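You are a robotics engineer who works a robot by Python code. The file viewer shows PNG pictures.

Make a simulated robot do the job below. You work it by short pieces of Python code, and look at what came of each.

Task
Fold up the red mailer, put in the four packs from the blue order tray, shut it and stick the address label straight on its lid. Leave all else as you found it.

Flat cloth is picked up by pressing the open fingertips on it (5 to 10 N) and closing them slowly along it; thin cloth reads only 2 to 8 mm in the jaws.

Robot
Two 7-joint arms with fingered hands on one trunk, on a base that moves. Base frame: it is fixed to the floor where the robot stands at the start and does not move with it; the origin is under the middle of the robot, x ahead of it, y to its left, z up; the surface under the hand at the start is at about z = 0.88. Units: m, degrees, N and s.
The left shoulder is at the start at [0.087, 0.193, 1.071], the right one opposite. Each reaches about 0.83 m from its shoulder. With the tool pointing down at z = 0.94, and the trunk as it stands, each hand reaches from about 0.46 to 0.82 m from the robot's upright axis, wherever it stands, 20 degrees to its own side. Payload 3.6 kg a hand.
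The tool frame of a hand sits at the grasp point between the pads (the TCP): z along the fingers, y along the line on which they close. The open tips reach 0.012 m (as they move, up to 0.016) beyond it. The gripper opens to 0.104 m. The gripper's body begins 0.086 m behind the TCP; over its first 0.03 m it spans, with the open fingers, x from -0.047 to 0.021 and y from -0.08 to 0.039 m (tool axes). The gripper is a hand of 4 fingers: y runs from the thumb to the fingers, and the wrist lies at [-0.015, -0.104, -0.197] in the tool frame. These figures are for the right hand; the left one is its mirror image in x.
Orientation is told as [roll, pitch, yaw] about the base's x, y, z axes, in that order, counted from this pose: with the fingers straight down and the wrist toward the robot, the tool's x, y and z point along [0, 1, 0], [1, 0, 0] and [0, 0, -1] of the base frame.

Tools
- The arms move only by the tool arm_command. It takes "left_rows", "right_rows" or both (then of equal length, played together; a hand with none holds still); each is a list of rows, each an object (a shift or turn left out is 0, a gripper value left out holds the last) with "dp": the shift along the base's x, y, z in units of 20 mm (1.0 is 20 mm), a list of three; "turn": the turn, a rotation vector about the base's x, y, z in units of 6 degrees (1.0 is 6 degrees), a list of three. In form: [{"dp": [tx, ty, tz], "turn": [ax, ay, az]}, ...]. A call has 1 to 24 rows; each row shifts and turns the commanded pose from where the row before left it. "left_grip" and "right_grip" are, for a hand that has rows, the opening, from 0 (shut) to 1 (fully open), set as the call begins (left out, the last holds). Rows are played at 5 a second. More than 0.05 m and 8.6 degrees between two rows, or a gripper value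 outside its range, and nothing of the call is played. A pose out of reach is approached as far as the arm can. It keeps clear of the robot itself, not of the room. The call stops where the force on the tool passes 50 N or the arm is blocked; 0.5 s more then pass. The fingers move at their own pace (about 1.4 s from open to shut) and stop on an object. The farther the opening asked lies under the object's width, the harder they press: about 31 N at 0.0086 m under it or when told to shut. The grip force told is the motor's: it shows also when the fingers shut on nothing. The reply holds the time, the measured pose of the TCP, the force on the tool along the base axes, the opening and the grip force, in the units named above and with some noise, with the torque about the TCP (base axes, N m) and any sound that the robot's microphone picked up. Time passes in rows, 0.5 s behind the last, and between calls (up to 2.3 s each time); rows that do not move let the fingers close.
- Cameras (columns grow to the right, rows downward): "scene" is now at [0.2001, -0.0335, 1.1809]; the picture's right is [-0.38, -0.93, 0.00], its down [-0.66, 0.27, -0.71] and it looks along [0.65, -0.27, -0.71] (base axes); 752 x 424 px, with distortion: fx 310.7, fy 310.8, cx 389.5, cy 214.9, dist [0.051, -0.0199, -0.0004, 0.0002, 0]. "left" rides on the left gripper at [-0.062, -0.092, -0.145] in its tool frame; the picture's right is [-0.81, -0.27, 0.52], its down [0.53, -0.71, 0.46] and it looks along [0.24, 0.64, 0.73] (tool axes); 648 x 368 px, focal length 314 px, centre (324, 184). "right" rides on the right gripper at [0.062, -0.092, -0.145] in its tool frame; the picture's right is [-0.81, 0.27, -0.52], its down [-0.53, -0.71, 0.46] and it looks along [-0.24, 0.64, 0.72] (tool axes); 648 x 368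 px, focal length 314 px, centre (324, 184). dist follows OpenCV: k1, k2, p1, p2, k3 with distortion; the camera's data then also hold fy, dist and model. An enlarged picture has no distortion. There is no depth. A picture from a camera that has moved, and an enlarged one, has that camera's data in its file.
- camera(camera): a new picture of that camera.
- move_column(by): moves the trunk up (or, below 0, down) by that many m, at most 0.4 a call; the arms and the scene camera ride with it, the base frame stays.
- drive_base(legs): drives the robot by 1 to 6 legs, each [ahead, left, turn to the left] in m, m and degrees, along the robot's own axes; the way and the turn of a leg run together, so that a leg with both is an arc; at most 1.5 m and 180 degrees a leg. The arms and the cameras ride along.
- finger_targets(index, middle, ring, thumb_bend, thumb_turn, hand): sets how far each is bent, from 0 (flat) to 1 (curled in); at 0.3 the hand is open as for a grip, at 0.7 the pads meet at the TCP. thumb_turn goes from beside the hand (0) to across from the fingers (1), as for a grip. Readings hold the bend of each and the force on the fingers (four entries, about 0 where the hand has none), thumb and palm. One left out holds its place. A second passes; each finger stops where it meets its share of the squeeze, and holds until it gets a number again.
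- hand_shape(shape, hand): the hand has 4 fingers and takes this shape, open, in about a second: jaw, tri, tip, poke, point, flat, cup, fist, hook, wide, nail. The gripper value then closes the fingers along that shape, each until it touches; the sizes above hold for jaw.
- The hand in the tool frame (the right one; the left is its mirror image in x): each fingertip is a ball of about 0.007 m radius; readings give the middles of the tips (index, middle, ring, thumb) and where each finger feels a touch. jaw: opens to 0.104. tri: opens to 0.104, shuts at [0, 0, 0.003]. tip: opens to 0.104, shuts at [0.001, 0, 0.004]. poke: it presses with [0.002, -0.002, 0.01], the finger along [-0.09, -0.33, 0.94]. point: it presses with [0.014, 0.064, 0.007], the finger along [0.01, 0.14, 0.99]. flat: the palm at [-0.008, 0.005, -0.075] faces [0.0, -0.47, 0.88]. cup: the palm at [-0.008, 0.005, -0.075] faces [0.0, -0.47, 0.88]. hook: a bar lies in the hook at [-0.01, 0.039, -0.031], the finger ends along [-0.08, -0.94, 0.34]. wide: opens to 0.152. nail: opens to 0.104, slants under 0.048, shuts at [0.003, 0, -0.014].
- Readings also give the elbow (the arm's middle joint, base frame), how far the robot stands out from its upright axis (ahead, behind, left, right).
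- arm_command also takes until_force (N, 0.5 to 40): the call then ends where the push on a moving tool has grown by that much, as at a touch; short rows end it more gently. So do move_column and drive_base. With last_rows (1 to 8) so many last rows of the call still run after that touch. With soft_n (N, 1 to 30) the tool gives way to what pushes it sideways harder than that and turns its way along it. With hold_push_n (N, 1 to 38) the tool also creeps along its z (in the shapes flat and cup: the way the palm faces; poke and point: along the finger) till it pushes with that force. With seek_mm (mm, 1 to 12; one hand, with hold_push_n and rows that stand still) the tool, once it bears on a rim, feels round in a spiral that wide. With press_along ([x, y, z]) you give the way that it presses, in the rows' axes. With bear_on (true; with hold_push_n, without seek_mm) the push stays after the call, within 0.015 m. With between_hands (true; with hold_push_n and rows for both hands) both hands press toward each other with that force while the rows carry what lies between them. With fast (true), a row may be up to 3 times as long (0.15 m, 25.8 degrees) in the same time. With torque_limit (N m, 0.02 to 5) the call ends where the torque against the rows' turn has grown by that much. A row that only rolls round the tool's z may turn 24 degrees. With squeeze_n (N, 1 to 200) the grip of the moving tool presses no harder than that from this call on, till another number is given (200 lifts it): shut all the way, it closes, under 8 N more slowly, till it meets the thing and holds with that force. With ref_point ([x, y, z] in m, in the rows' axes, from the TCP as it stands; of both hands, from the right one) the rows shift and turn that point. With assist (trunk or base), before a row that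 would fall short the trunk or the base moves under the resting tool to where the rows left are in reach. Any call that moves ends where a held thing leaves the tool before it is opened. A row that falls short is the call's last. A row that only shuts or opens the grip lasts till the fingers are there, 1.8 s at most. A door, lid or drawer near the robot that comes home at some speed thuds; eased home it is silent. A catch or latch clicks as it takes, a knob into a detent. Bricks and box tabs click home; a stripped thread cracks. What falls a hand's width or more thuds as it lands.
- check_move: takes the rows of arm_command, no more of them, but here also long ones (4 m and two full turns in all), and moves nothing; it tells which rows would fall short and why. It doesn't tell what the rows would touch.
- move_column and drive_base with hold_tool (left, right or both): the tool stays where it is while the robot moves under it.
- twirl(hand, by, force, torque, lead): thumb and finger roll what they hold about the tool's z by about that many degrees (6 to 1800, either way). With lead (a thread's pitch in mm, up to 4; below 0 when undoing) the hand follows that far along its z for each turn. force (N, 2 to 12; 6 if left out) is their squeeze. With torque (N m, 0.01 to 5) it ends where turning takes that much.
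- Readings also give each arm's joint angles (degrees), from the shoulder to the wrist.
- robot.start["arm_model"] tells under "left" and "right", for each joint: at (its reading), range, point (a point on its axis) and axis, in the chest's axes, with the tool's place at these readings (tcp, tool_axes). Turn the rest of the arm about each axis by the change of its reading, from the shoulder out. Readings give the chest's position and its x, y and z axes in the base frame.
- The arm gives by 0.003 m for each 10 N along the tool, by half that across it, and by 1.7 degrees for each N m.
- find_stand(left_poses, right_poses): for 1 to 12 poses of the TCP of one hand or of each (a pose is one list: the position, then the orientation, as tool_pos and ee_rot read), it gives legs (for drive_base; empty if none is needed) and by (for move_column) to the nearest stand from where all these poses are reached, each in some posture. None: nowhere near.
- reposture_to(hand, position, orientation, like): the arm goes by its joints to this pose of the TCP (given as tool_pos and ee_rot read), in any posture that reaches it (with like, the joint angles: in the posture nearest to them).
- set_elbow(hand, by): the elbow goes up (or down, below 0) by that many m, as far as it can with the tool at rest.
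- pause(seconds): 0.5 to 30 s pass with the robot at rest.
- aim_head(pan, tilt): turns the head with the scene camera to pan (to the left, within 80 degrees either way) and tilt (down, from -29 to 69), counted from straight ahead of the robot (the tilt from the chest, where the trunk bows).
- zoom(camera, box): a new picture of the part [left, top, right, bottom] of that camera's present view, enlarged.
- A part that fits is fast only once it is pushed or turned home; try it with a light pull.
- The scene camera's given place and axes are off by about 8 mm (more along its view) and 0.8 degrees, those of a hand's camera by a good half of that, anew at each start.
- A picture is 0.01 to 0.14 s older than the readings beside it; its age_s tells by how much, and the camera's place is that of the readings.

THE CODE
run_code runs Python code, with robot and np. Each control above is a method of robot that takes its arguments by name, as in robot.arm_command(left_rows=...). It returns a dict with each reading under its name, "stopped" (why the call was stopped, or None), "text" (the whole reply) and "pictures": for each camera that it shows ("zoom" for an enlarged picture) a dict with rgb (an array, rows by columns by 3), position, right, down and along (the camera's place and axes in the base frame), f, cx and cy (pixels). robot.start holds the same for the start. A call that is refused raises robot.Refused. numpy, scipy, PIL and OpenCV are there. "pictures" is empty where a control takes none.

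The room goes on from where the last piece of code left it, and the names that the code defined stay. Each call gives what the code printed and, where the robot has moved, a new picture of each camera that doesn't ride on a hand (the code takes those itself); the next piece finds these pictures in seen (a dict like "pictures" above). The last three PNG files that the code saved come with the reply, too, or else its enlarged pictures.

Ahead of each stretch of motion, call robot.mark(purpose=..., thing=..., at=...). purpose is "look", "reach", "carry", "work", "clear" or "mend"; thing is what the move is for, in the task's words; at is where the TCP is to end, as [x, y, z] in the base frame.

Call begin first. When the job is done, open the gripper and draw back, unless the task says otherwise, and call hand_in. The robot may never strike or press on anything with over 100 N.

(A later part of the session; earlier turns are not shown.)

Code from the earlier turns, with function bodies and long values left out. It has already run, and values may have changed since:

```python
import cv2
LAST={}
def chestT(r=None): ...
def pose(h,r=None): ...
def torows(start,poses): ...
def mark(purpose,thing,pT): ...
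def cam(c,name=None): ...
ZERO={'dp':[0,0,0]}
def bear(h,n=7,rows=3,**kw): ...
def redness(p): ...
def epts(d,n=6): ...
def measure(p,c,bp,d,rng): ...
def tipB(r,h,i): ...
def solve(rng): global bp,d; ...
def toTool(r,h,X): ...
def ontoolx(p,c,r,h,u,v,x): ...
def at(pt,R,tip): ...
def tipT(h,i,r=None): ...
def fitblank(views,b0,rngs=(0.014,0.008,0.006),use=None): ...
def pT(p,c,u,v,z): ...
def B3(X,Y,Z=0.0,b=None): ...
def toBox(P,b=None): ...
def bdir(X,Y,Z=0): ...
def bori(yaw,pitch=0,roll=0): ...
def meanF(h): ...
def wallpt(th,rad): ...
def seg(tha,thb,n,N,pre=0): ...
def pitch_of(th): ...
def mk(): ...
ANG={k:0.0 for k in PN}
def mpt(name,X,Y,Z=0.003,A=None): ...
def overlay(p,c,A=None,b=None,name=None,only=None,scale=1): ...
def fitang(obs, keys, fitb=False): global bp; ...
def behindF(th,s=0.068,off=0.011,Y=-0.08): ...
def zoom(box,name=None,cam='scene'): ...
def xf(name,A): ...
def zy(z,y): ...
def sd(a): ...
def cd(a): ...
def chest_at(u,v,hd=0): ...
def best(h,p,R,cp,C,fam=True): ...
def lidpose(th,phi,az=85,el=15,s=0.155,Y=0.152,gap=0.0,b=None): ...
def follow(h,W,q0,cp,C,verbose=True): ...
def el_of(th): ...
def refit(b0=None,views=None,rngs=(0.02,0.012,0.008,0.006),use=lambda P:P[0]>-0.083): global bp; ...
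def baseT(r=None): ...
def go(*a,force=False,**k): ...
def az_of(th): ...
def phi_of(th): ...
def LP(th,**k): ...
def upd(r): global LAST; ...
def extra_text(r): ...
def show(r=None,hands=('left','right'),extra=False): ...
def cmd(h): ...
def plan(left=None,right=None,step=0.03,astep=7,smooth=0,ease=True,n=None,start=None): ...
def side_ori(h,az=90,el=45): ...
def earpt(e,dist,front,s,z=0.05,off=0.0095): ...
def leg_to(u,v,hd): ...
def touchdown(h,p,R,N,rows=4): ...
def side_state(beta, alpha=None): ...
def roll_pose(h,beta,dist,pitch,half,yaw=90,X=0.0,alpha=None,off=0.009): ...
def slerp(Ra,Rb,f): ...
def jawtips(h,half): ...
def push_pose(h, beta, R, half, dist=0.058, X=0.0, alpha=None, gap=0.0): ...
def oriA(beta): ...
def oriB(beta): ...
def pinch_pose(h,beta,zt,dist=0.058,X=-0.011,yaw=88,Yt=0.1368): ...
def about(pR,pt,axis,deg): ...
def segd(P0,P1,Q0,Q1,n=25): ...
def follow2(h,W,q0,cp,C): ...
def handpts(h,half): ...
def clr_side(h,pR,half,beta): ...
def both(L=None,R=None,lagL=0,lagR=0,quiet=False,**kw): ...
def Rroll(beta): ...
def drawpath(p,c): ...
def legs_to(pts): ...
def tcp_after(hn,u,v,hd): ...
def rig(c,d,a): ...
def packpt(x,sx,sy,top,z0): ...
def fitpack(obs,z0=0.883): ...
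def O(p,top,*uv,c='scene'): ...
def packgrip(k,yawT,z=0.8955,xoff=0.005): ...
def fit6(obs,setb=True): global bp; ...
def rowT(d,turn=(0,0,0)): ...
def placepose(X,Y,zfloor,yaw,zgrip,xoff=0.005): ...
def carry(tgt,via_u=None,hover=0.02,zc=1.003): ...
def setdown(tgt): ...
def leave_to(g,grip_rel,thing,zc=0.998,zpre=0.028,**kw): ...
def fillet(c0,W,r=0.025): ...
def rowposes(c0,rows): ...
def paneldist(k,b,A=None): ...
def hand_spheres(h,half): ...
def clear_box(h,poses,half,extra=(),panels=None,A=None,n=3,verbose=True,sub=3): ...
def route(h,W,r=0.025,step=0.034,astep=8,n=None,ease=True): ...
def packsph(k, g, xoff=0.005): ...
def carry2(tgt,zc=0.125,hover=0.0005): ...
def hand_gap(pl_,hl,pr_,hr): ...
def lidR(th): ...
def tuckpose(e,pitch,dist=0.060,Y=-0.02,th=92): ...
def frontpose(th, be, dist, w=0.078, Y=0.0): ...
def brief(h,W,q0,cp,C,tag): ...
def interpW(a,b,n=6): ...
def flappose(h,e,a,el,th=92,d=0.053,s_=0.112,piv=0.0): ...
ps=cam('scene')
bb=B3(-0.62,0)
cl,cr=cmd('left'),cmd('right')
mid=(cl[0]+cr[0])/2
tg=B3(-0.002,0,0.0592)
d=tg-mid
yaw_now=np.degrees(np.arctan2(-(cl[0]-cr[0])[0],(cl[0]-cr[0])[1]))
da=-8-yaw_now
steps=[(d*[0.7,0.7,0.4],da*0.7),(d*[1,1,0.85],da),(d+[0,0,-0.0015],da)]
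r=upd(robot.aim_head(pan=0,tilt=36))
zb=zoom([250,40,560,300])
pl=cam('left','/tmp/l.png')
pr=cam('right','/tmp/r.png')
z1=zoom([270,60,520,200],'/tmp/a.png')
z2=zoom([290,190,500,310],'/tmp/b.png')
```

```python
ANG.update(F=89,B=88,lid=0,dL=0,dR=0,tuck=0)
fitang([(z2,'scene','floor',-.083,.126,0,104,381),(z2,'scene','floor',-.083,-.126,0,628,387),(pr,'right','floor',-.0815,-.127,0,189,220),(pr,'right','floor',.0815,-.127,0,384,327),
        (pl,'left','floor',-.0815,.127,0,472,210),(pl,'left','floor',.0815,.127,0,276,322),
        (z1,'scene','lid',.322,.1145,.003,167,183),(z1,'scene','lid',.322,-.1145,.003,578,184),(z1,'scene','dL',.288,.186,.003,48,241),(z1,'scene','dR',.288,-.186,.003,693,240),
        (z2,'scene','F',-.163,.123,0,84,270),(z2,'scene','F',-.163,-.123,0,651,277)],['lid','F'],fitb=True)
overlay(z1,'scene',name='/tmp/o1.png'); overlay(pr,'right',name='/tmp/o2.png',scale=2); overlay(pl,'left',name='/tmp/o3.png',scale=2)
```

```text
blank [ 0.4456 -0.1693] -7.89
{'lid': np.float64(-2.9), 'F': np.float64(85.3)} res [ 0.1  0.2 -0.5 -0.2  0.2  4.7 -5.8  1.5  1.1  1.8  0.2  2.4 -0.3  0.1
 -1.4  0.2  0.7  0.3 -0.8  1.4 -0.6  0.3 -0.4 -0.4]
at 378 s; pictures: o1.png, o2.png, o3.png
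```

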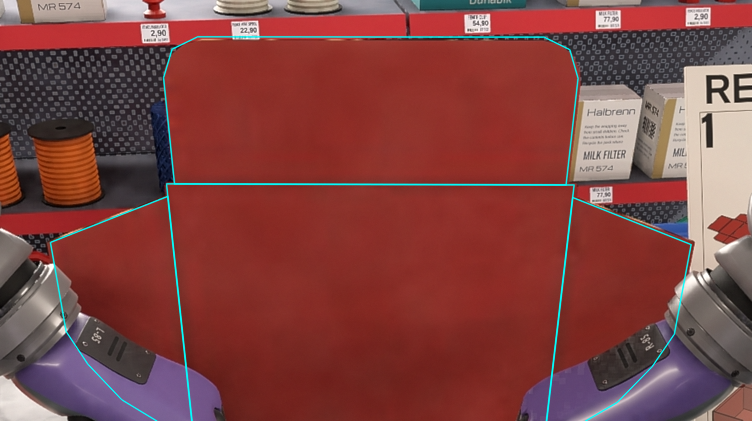

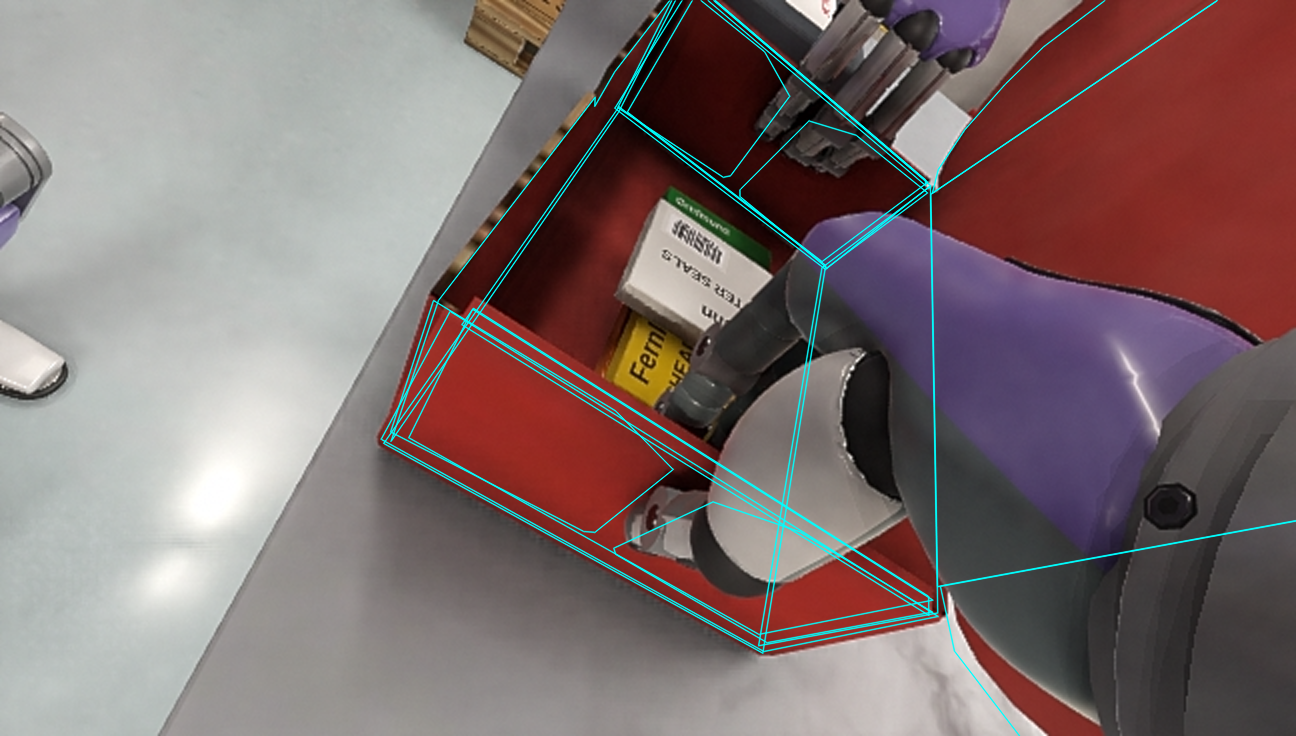

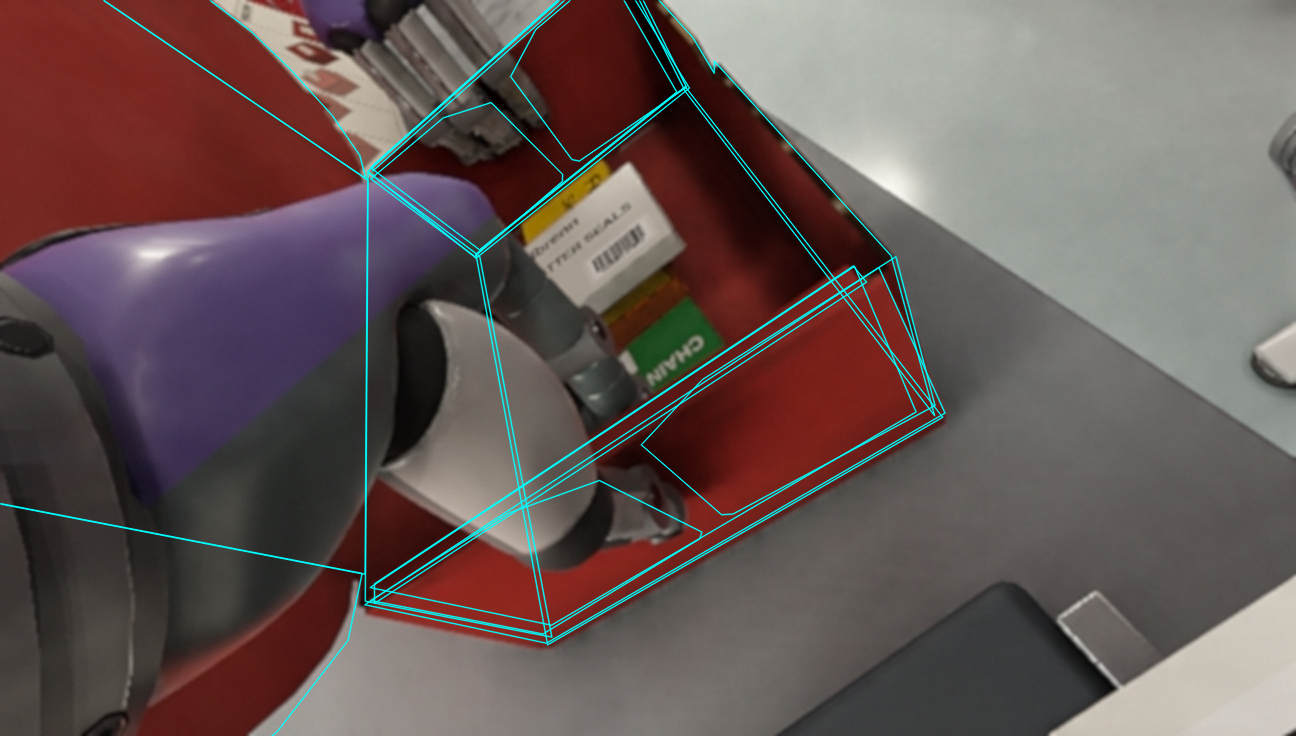

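```python
HX=0.0843
t0=tuckpose(0,-20,th=95,Y=-0.02); c0=cmd('right')
W=[(B3(-0.004,-0.1225,0.118),c0[1]),(B3(0.0,-0.10,0.22),slerp(c0[1],t0[1],0.45)),(B3(0.045,-0.04,0.345),slerp(c0[1],t0[1],0.9)),(t0[0]-t0[1][:,2]*0.042,t0[1]),t0]
Rr,PP=route('right',W,r=0.03,step=0.036); clear_box('right',PP,0.034)
print(min(hand_gap(pose('left'),0.008,w,0.034) for w in PP))
cp,C=chestT(); q=follow('right',W,LAST['right_joint angles'],cp,C)[-1]
TW=[tuckpose(e,max(-85,-22-1.05*e),th=np.interp(e,[0,30],[95,93])) for e in range(0,101,10)]
_=follow('right',TW[::2],q,cp,C)
for e,w in zip(range(0,101,10),TW):
    A=dict(ANG); A.update(tuck=e,lid=np.interp(e,[0,30],[-3,-1]))
    print(e,clear_box('right',[w,w],0.0085,A=A,panels=['lid','F','oR','sR','sL','dR','dL'],verbose=False),hand_gap(pose('left'),0.008,w,0.0085), 'L-tuck %.3f'%clear_box('left',[pose('left')]*2,0.008,A=A,panels=['tuck'],verbose=False)[0])
```

```text
clear: 1:oR/thb 22 2:oR/thb 22 3:sR/thb 37 4:lid/r2 46 5:lid/r2 44 6:lid/r2 42 7:tuck/r2 39 8:tuck/r2 35 9:tuck/r2 29 10:tuck/r2 24 11:tuck/r 23 12:tuck/r 24 13:tuck/i 25 14:tuck/i 18 15:tuck/r 19
(np.float64(0.144), 'r3', 'r3')
[ 0.425 -0.29   0.998] err 0.0mm 0.0 m28 [105  27 -62  53 102 -87 -66] el [ 0.14 -0.44  1.15] wr [ 0.43 -0.4   1.19]
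[ 0.432 -0.268  1.1  ] err 0.0mm 0.0 m49 [110  40 -62  87  84 -66  -7] el [ 0.1  -0.5   1.17] wr [ 0.33 -0.36  1.28]
[ 0.485 -0.215  1.225] err 0.0mm 0.0 m36 [126  23 -68  82  54 -79  46] el [ 0.15 -0.42  1.25] wr [ 0.32 -0.23  1.38]
[ 0.53  -0.201  1.224] err 0.0mm 0.0 m37 [127  14 -71  68  47 -78  51] el [ 0.17 -0.37  1.26] wr [ 0.36 -0.19  1.37]
[ 0.544 -0.203  1.184] err 0.0mm 0.0 m37 [123  14 -72  67  44 -75  52] el [ 0.17 -0.37  1.23] wr [ 0.38 -0.2   1.33]
[ 0.544 -0.203  1.184] err 0.0mm 0.0 m38 [123  15 -72  70  41 -74  54] el [ 0.17 -0.38  1.23] wr [ 0.37 -0.19  1.33]
[ 0.517 -0.199  1.182] err 0.0mm 0.0 m41 [116  24 -77  95  15 -74  74] el [ 0.15 -0.42  1.19] wr [ 0.31 -0.19  1.25]
[ 0.496 -0.196  1.171] err 0.0mm 0.0 m39 [106  27 -82 105 -18 -76  87] el [ 0.14 -0.44  1.14] wr [ 0.27 -0.18  1.16]
[ 0.481 -0.194  1.155] err 0.0mm 0.0 m38 [ 95  26 -85 100 -53 -77 100] el [ 0.13 -0.43  1.08] wr [ 0.28 -0.18  1.07]
[ 0.473 -0.193  1.136] err 0.0mm 0.0 m39 [ 90  26 -83 100 -57 -76 100] el [ 0.12 -0.43  1.06] wr [ 0.27 -0.18  1.05]
[ 0.472 -0.193  1.115] err 0.0mm 0.0 m41 [ 86  25 -81  98 -61 -74 101] el [ 0.11 -0.43  1.04] wr [ 0.27 -0.18  1.03]
0 (np.float64(0.04998696294459668), 0.0, 'lid', 'thb') (np.float64(0.172), 'palm', 'thb') L-tuck 0.083
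10 (np.float64(0.04976143734095587), 0.0, 'lid', 'thb') (np.float64(0.166), 'palm', 'thb') L-tuck 0.081
20 (np.float64(0.04954693245096102), 0.0, 'lid', 'thb') (np.float64(0.16), 'palm', 'thb') L-tuck 0.080
30 (np.float64(0.049350864771791216), 0.0, 'lid', 'thb') (np.float64(0.149), 'palm', 'cam') L-tuck 0.079
40 (np.float64(0.04908519358295373), 0.0, 'lid', 'thb') (np.float64(0.13), 'palm', 'cam') L-tuck 0.077
50 (np.float64(0.04885136581457936), 0.0, 'lid', 'thb') (np.float64(0.112), 'palm', 'cam') L-tuck 0.072
60 (np.float64(0.04865459148228969), 0.0, 'lid', 'thb') (np.float64(0.094), 'i4', 'cam') L-tuck 0.066
70 (np.float64(0.050021415533996506), 0.0, 'lid', 'thb') (np.float64(0.095), 'i4', 'cam') L-tuck 0.061
80 (np.float64(0.05146548815968647), 0.0, 'lid', 'thb') (np.float64(0.095), 'i4', 'cam') L-tuck 0.056
90 (np.float64(0.051376281558675775), 0.0, 'lid', 'm') (np.float64(0.094), 'i4', 'cam') L-tuck 0.048
100 (np.float64(0.04983897065710018), 0.0, 'lid', 'm') (np.float64(0.092), 'i4', 'cam') L-tuck 0.037
at 378 s; pictures: none, as the robot has not moved
```

```python
mark('work','red mailer (hold it down)',pose('left')[0]); bear('left',16,rows=3)
Rr,PP=route('right',W,r=0.03,step=0.036)
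mark('reach','tuck flap of the red mailer',t0[0]); both(None,[ZERO]+Rr,right_grip=0.5)
pr=cam('right'); overlay(pr,'right',name='/tmp/o2.png',scale=2,only=['tuck','lid','dL','dR']); z1=zoom([270,20,520,200],'/tmp/a.png')
```

```text
t 378.6
  left T [ 0.4591 -0.0508  0.9399] box [-0.0029  0.1193  0.0599] rpy [  0.7  -0.1 -98.1] F [ 0.6  1.1 10.1] w 0.0003 jaw ff [19.4, 7.2, 4.8, 0.0, 33.6, 0.0] q [99, 24, -59, 51, 97, -83, -70] BEARS
     touch(box) [[-0.009, 0.117, 0.056], [0.008, 0.117, 0.057], [0.026, 0.117, 0.061], [-0.003, 0.127, 0.056]]
     bend [0.7, 0.7, 0.7, 0.67, 1.0] tips [[-0.0061, 0.0062, 0.004], [0.0114, 0.0061, 0.003], [0.0286, 0.006, 0.0007], [0.0011, -0.012, 0.0032]]
  * stops so far 1, the hardest at 54 N
t 384.0
  left T [ 0.459  -0.0508  0.9398] box [-0.003   0.1192  0.0598] rpy [  0.7  -0.1 -98.1] F [ 1.2  0.8 12. ] w 0.0003 jaw ff [19.6, 7.5, 4.7, 0.0, 33.4, 0.0] q [99, 24, -59, 51, 97, -83, -70] BEARS
     touch(box) [[-0.009, 0.118, 0.057], [0.009, 0.117, 0.056], [0.026, 0.117, 0.061], [-0.003, 0.127, 0.057]]
  right T [ 0.5428 -0.2029  1.185 ] box [ 0.1009 -0.0199  0.305 ] rpy [  0.5 -20.1  -7.8] F [ 0.   0.4 -0.7] w 0.0518 jaw ff [0.1, 0.0, 0.0, 0.0, 0.0, 0.0] q [123, 14, -72, 68, 43, -74, 52] 
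  * stops so far 1, the hardest at 54 N
at 384 s; pictures: scene, o2.png, a.png
```

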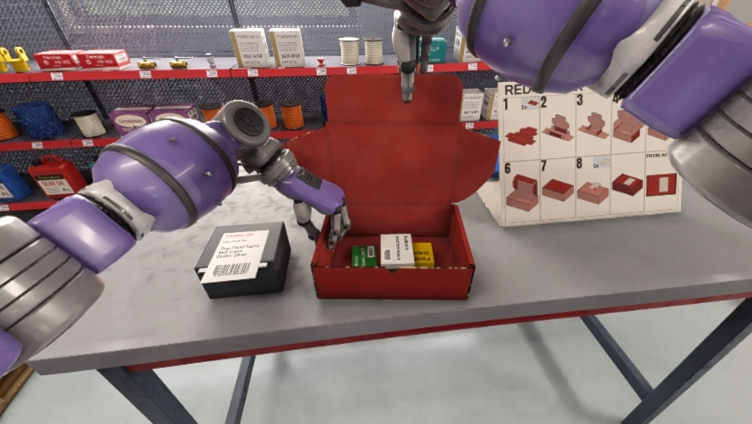

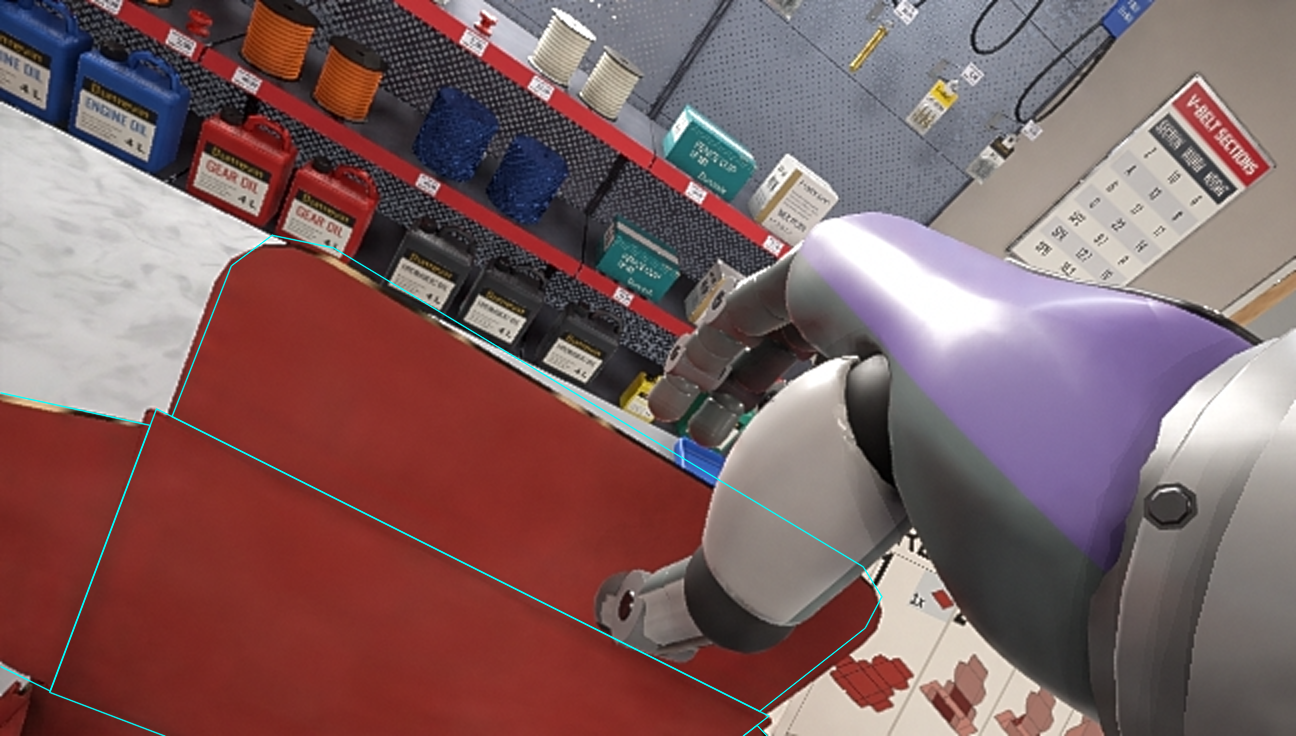

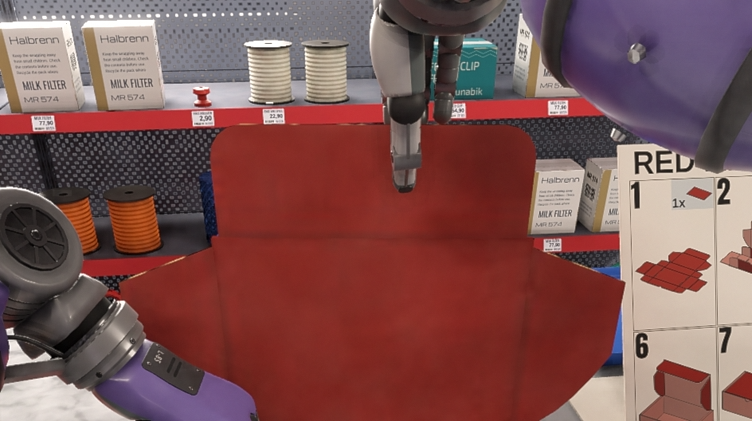

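```python
zc=zoom([495,150,690,230],'/tmp/c.png')
mark('work','tuck flap of the red mailer',tuckpose(100,-85)[0])
both(None,[rowT(bdir(-0.001,0,-0.001)),ZERO],right_grip=0.0)
def TP(e): return tuckpose(e,max(-85,-22-1.05*e),th=np.interp(e,[0,30],[94,92.5]),dist=0.059)
Rr=torows(cmd('right'),[TP(e) for e in (4,11,18,25,32,39,46,53)])
both(None,Rr,until_force=25); print(LAST['right_torque'],LAST['right_fingertips'])
pr=cam('right','/tmp/r.png'); z1=zoom([250,40,550,310],'/tmp/a.png')
```

```text
t 384.9
  left T [ 0.459  -0.0508  0.9398] box [-0.003   0.1192  0.0598] rpy [  0.7  -0.1 -98.1] F [ 1.3  1.8 12.1] w 0.0003 jaw ff [19.7, 7.2, 4.8, 0.0, 33.5, 0.0] q [99, 24, -59, 51, 97, -83, -70] BEARS
     touch(box) [[-0.009, 0.117, 0.056], [0.007, 0.117, 0.057], [0.026, 0.116, 0.06], [-0.003, 0.128, 0.057]]
  right T [ 0.5425 -0.2037  1.1847] box [ 0.1007 -0.0208  0.3047] rpy [  0.3 -20.1  -7.7] F [ 0.5  0.3 -0.2] w 0.0365 jaw ff [0.0, 0.0, 0.1, 0.0, 0.0, 0.0] q [122, 14, -72, 68, 43, -74, 52] 
  * stops so far 1, the hardest at 54 N
t 388.2
  left T [ 0.4589 -0.051   0.9396] box [-0.0031  0.119   0.0596] rpy [  0.8  -0.1 -98. ] F [ 1.9  2.2 13.9] w 0.0003 jaw ff [19.8, 7.2, 4.6, 0.0, 33.6, 0.0] q [99, 24, -59, 51, 97, -83, -70] BEARS
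     touch(box) [[-0.009, 0.117, 0.056], [0.008, 0.118, 0.056], [0.026, 0.117, 0.06], [-0.003, 0.127, 0.056]]
  right T [ 0.4865 -0.1936  1.1608] box [ 0.0439 -0.0185  0.2808] rpy [ -1.5 -77.7  -6.7] F [-1.8 -1.5  3.4] w 0.0003 jaw ff [13.6, 10.4, 5.7, 0.0, 26.9, 0.0] q [103, 27, -90, 103, -39, -79, 98] 
     touch(box) [[0.045, -0.012, 0.28], [0.045, -0.028, 0.28], [0.043, -0.046, 0.282], [0.046, -0.02, 0.275]]
  * stops so far 1, the hardest at 54 N
[-0.12, 0.19, 0.0] [[0.0058, 0.0038, 0.0032], [-0.0097, 0.0031, 0.0038], [-0.0283, 0.0051, 0.0009], [-0.0009, -0.0089, 0.0019]]
at 388 s; pictures: scene, c.png, r.png, a.png
```

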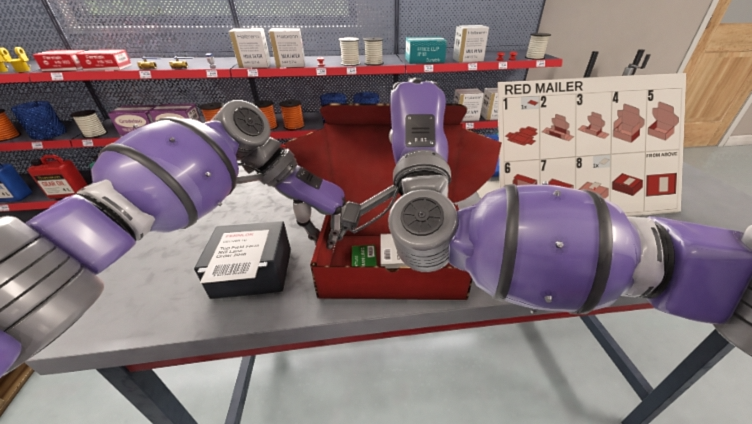

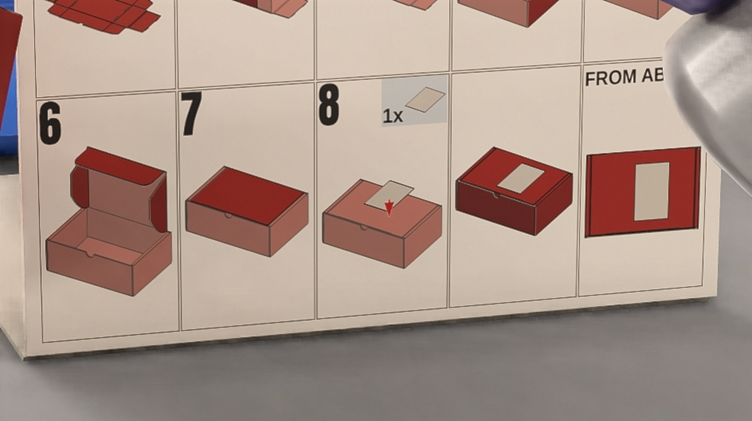

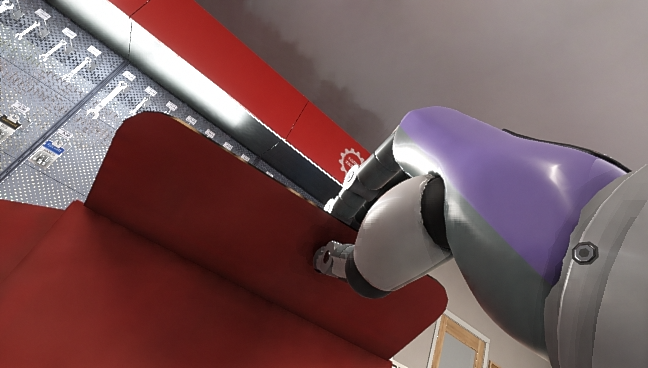

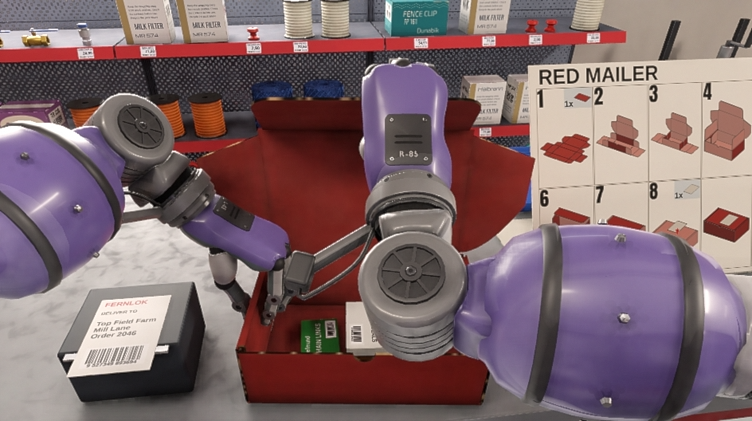

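```python
ANG.update(tuck=53,lid=-0.5)
fitang([(pr,'right','lid',.322,.1145,.003,78,201),(pr,'right','dL',.315,.1145,.003,65,210),(pr,'right','tuck',.392,.104,.003,133,115),(pr,'right','tuck',.392,-.104,.003,447,291)],['lid','tuck'])
overlay(pr,'right',name='/tmp/o2.png',scale=2,only=['tuck','lid','dL','dR'])
zc2=zoom([635,160,690,210],'/tmp/c.png')
```

```text
{'lid': np.float64(1.1), 'tuck': np.float64(50.6)} res [-0.4  1.2  3.   2.7  8.9 -2.2  0.9  8.7]
at 388 s; pictures: o2.png, c.png
```

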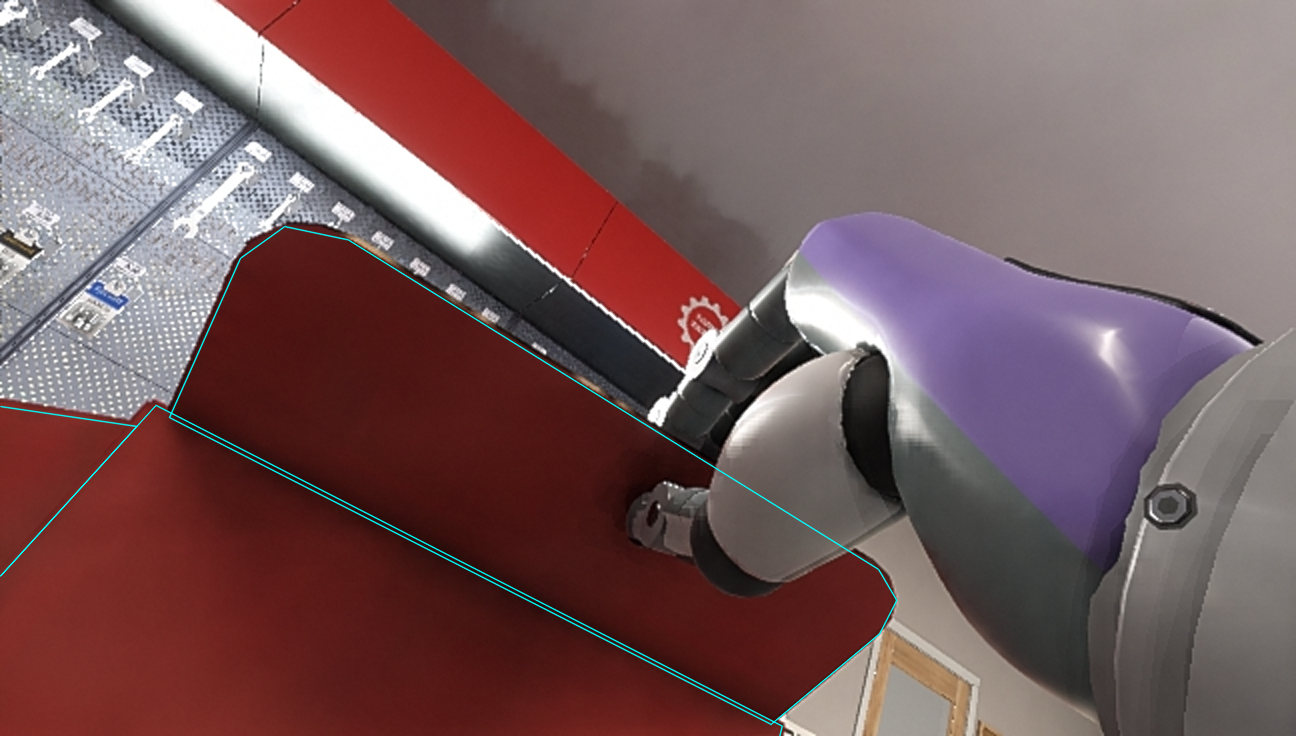

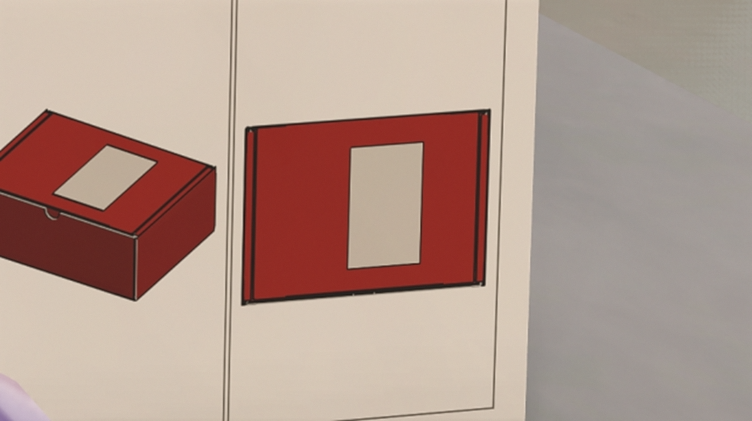

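```python
Hm=cv2.getPerspectiveTransform(np.float32([(246,127),(490,110),(484,286),(242,305)]),np.float32([(.083,.127),(.083,-.127),(-.083,-.127),(-.083,.127)]))
LC=cv2.perspectiveTransform(np.float32([[(350,147),(423,142),(420,263),(347,269)]]),Hm)[0]; print(LC.round(4),LC.mean(0))
def TP(e): return tuckpose(e,max(-88,-22-1.05*e),th=92.5,dist=0.059)
Rr=torows(cmd('right'),[TP(e) for e in (60,68,76,84,92,99)])
both(None,Rr,until_force=25); print(LAST['right_torque'],LAST['right_fingertips'])
pr=cam('right'); ANG.update(tuck=97); overlay(pr,'right',name='/tmp/o2.png',scale=2,only=['tuck','lid','dL','dR']); z1=zoom([250,40,550,310],'/tmp/a.png')
```

```text
[[ 0.0576  0.0187]
 [ 0.0574 -0.0575]
 [-0.0564 -0.0583]
 [-0.0567  0.0183]] [ 0.00047227 -0.01969085]
t 390.6
  left T [ 0.4588 -0.0509  0.9396] box [-0.0031  0.1191  0.0596] rpy [  0.8  -0.2 -98.1] F [ 3.   0.7 13.8] w 0.0003 jaw ff [20.0, 7.2, 4.5, 0.1, 33.8, 0.0] q [99, 24, -59, 51, 97, -83, -70] BEARS
     touch(box) [[-0.009, 0.117, 0.055], [0.008, 0.117, 0.057], [0.026, 0.117, 0.06], [-0.003, 0.127, 0.056]]
  right T [ 0.4684 -0.1936  1.1174] box [ 0.0259 -0.0209  0.2374] rpy [ -0.7 -88.5  -6.7] F [-0.8 -1.4  5.4] w 0.0001 jaw ff [17.6, 12.3, 4.8, 0.0, 28.6, 0.0] q [96, 25, -96, 96, -58, -84, 109] 
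     touch(box) [[0.028, -0.011, 0.235], [0.03, -0.032, 0.235], [0.026, -0.049, 0.234], [0.028, -0.02, 0.231]]
  * stops so far 1, the hardest at 54 N
[-0.14, -0.06, -0.05] [[0.0088, 0.0006, 0.0014], [-0.0104, 0.0007, 0.0025], [-0.0286, 0.0009, -0.0016], [0.0013, -0.0105, 0.0022]]
at 391 s; pictures: scene, o2.png, a.png
```

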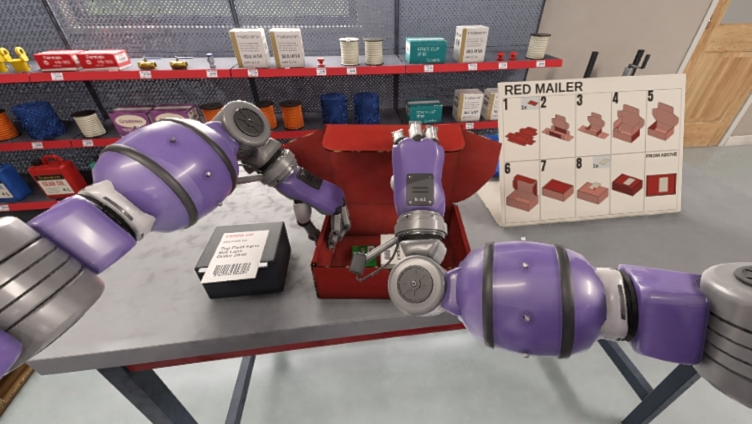

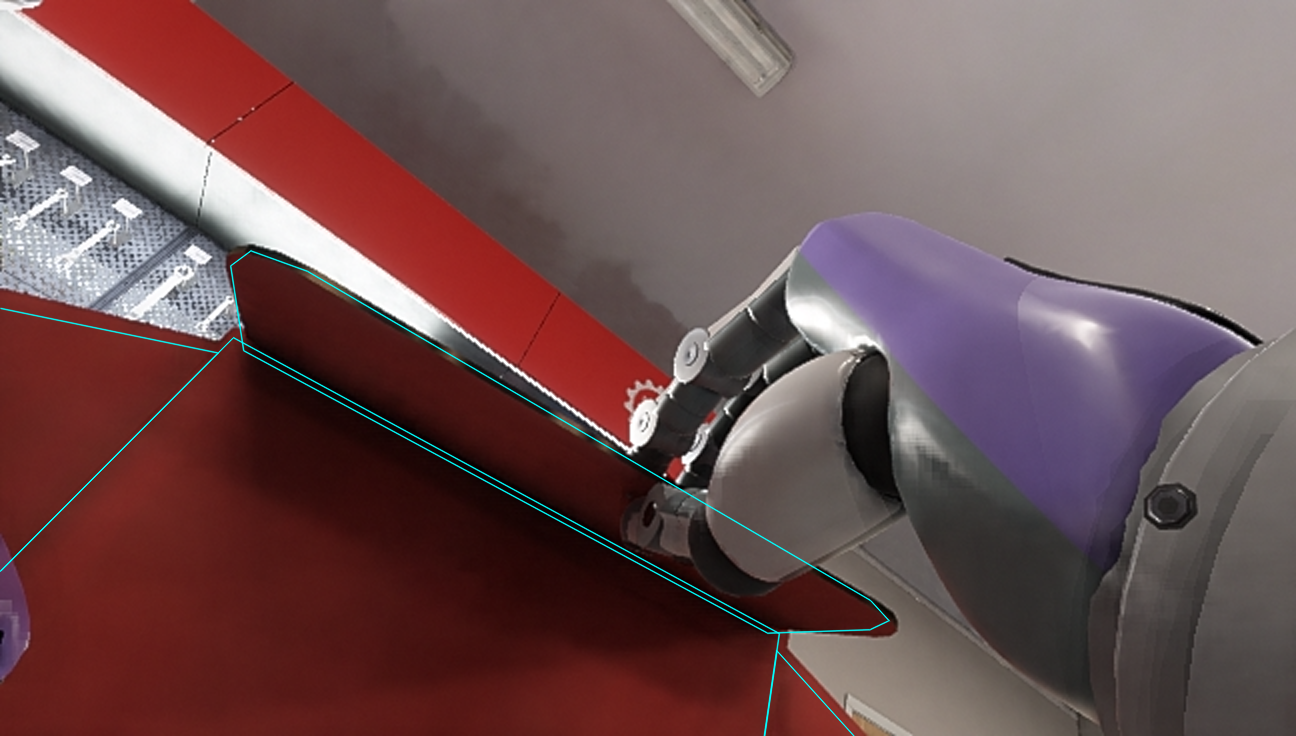

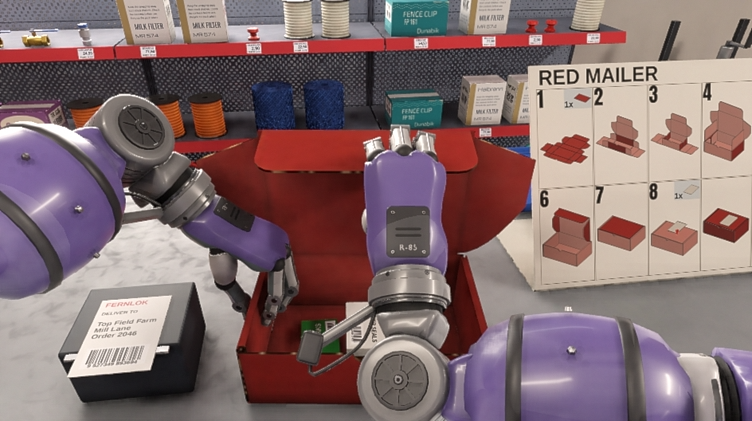

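```python
ANG.update(tuck=64,lid=-1.5); TH0=93.5
def FP(h,e,th=TH0,**k): return flappose(h,e,min(56,14+1.4*e),28,th=th,**k)
fR,fL=FP('right',0),FP('left',0); cr=cmd('right'); cl=pose('left')
preR=(fR[0]-fR[1][:,2]*0.05,fR[1]); preL=(fL[0]-fL[1][:,2]*0.05,fL[1])
WR=[(B3(-0.025,-0.03,0.248),cr[1]),(B3(-0.02,-0.15,0.24),slerp(cr[1],fR[1],0.45)),(B3(0.02,-0.225,0.225),slerp(cr[1],fR[1],0.85)),preR,fR]
WL=[(B3(-0.004,0.126,0.112),bori(-90,-14)),(B3(-0.004,0.17,0.165),slerp(bori(-90,-14),fL[1],0.35)),(B3(0.025,0.222,0.212),slerp(bori(-90,-14),fL[1],0.85)),preL,fL]
Rr,PR=route('right',WR,r=0.02,step=0.032); Lr,PL=route('left',WL,r=0.02,step=0.032,n=len(Rr)); print(len(Rr),len(Lr))
clear_box('right',PR,0.031); clear_box('left',PL,0.031); A=dict(ANG); A['tuck']=95; print(clear_box('left',PL,0.031,A=A,panels=['tuck'],verbose=False))
cp,C=chestT(); qR=follow('right',WR,LAST['right_joint angles'],cp,C)[-1]; qL=follow('left',WL,LAST['left_joint angles'],cp,C)[-1]
for e,th in [(e,TH0) for e in (20,40,60,80,96)]+[(96,t) for t in (80,70,60,50)]:
    A=dict(ANG); A.update(dL=e,dR=e,lid=92-th); a,b=FP('left',e,th,piv=0.4 if th<90 else 0),FP('right',e,th,piv=0.4 if th<90 else 0)
    c=clear_box('left',[a,a],0.0085,A=A,panels=['lid','tuck','F','oL','sL','iL'],verbose=False)
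    print(e,th,'%.3f %s %s'%(c[0],c[2],c[3]),hand_gap(a,0.0085,b,0.0085))
```

```text
17 17
 clear: 1:tuck/m 1 2:tuck/m 15 3:tuck/m 34 4:tuck/m 31 5:tuck/i 29 6:tuck/i 30 7:tuck/i 34 8:tuck/i 45 9:tuck/i 57 10:tuck/i 67 11:dR/m 61 12:dR/i 57 13:dR/i 50 14:dR/i 34 15:dR/i 24 16:dR/i 17 17:dR/r 18
 clear: 1:oL/thb 17 2:iL/r 19 3:sL/m 27 4:sL/m 39 5:dL/r3 35 6:dL/r3 31 7:dL/r3 26 8:dL/r3 23 9:dL/r3 23 10:dL/r2 26 11:dL/m2 32 12:dL/m 37 13:dL/i 34 14:dL/i 27 15:dL/i 23 16:dL/i 16 17:dL/r 18
(np.float64(0.02499380151947614), 2.0, 'tuck', 'palm')
[ 0.417 -0.196  1.128] err 0.0mm 0.0 m30 [ 91  31 -91 110 -62 -85 100] el [ 0.11 -0.45  1.07] wr [ 0.22 -0.18  1.03]
[ 0.405 -0.315  1.12 ] err 0.0mm 0.0 m17 [ 92  61 -74 127 -14 -57 118] el [-0.   -0.56  1.12] wr [ 0.18 -0.34  1.13]
[ 0.435 -0.395  1.105] err 0.0mm 0.0 m45 [117  69 -91  99  75 -19  76] el [-0.03 -0.58  1.19] wr [ 0.25 -0.49  1.18]
[ 0.497 -0.392  1.101] err 0.0mm 0.0 m48 [110  53 -80  71 116 -34  39] el [ 0.05 -0.54  1.17] wr [ 0.34 -0.52  1.19]
[ 0.512 -0.351  1.076] err 0.0mm 0.0 m55 [107  49 -80  72 109 -30  46] el [ 0.07 -0.53  1.16] wr [ 0.35 -0.48  1.16]
[ 0.459 -0.044  0.992] err 0.0mm 0.0 m28 [ 99  27 -51  49 107 -87 -73] el [0.22 0.18 1.12] wr [0.49 0.1  1.16]
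[ 0.465 -0.     1.045] err 0.0mm 0.0 m39 [ 92  39 -43  60 113 -76 -38] el [0.19 0.24 1.1 ] wr [0.46 0.19 1.17]
[0.501 0.047 1.092] err 0.0mm 0.0 m58 [ 87  53 -44  78 106 -50  23] el [0.14 0.31 1.11] wr [0.41 0.23 1.18]
[0.555 0.031 1.101] err 0.0mm 0.0 m69 [ 94  47 -49  71  95 -46  45] el [0.17 0.28 1.12] wr [0.44 0.2  1.19]
[ 0.559 -0.013  1.076] err 0.0mm 0.0 m66 [ 92  43 -51  72  89 -42  50] el [0.18 0.26 1.11] wr [0.44 0.16 1.16]
20 93.5 0.043 lid thb (np.float64(0.304), 'thb', 'thb')
40 93.5 0.044 lid thb (np.float64(0.229), 'cam', 'cam')
60 93.5 0.042 lid i (np.float64(0.2), 'cam', 'cam')
80 93.5 0.039 lid i (np.float64(0.166), 'cam', 'cam')
96 93.5 0.037 lid i (np.float64(0.136), 'cam', 'cam')
96 80 0.036 lid i (np.float64(0.136), 'cam', 'cam')
96 70 0.036 lid i (np.float64(0.136), 'cam', 'cam')
96 60 0.036 lid i (np.float64(0.136), 'cam', 'cam')
96 50 0.017 sL r (np.float64(0.136), 'cam', 'cam')
at 391 s; pictures: none, as the robot has not moved
```

```python
mark('reach','dust flaps of the red mailer',fR[0])
both([ZERO]*2+Lr,[ZERO,ZERO]+Rr,left_grip=0.45,right_grip=0.45)
pr=cam('right'); pl=cam('left'); overlay(pr,'right',name='/tmp/o2.png',scale=2,only=['tuck','lid','dL','dR','F','B']); overlay(pl,'left',name='/tmp/o3.png',scale=2,only=['tuck','lid','dL','dR','F','B']); z1=zoom([230,60,560,310]); overlay(z1,'scene',name='/tmp/o1.png')
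```

```text
Traceback (most recent call last):
  File "code169", line 3, in <module>
    both([ZERO]*2+Lr,[ZERO,ZERO]+Rr,left_grip=0.45,right_grip=0.45)
    ~~~~^^^^^^^^^^^^^^^^^^^^^^^^^^^^^^^^^^^^^^^^^^^^^^^^^^^^^^^^^^^
  File "code98", line 11, in both
    r=upd(robot.arm_command(**{k:v[i:i+24] for k,v in rows.items()},**kw))
          ~~~~~~~~~~~~~~~~~^^^^^^^^^^^^^^^^^^^^^^^^^^^^^^^^^^^^^^^^^^^^^^
Refused: row 6 steps farther than a row can; nothing moved
at 391 s; pictures: scene
```

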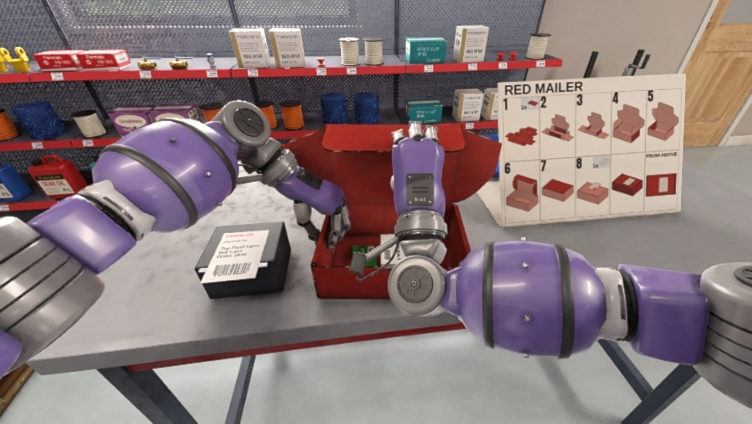

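```python
def mx(rows): return round(max(np.linalg.norm(r_.get('dp',[0,0,0])) for r_ in rows)*0.02,3), round(max(np.linalg.norm(r_.get('turn',[0,0,0])) for r_ in rows)*6,1)
print(mx(Lr),mx(Rr))
for n_ in (18,19,20,21,22):
    Rr,PR=route('right',WR,r=0.02,step=0.032,n=n_); Lr,PL=route('left',WL,r=0.02,step=0.032,n=n_)
    if max(mx(Lr)[1],mx(Rr)[1])<8.5: break
print(n_,mx(Lr),mx(Rr))
both([ZERO]*2+Lr,[ZERO,ZERO]+Rr,left_grip=0.45,right_grip=0.45)
pr=cam('right'); pl=cam('left'); overlay(pr,'right',name='/tmp/o2.png',scale=2,only=['tuck','lid','dL','dR','F','B']); overlay(pl,'left',name='/tmp/o3.png',scale=2,only=['tuck','lid','dL','dR','F','B']); z1=zoom([230,60,560,310]); overlay(z1,'scene',name='/tmp/o1.png')
```

```text
(np.float64(0.033), np.float64(8.7)) (np.float64(0.03), np.float64(7.9))
18 (np.float64(0.032), np.float64(8.2)) (np.float64(0.029), np.float64(7.3))
t 398.1
  left T [ 0.5583 -0.012   1.0773] box [0.0901 0.1713 0.1973] rpy [-61.9   3.7   5.9] F [-0.8 -0.9  0.6] w 0.0455 jaw ff [0.0, 0.0, 0.0, 0.0, 0.0, 0.0] q [94, 44, -55, 72, 93, -40, 49] 
  right T [ 0.5146 -0.3482  1.0745] box [ 0.0929 -0.1677  0.1945] rpy [ 60.9   4.1 -21.8] F [-0.4  0.4  0.1] w 0.0476 jaw ff [0.0, 0.1, 0.1, 0.0, 0.0, 0.0] q [116, 48, -95, 71, 122, -25, 40] 
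  * stops so far 1, the hardest at 54 N
at 398 s; pictures: scene, o2.png, o3.png, o1.png
```

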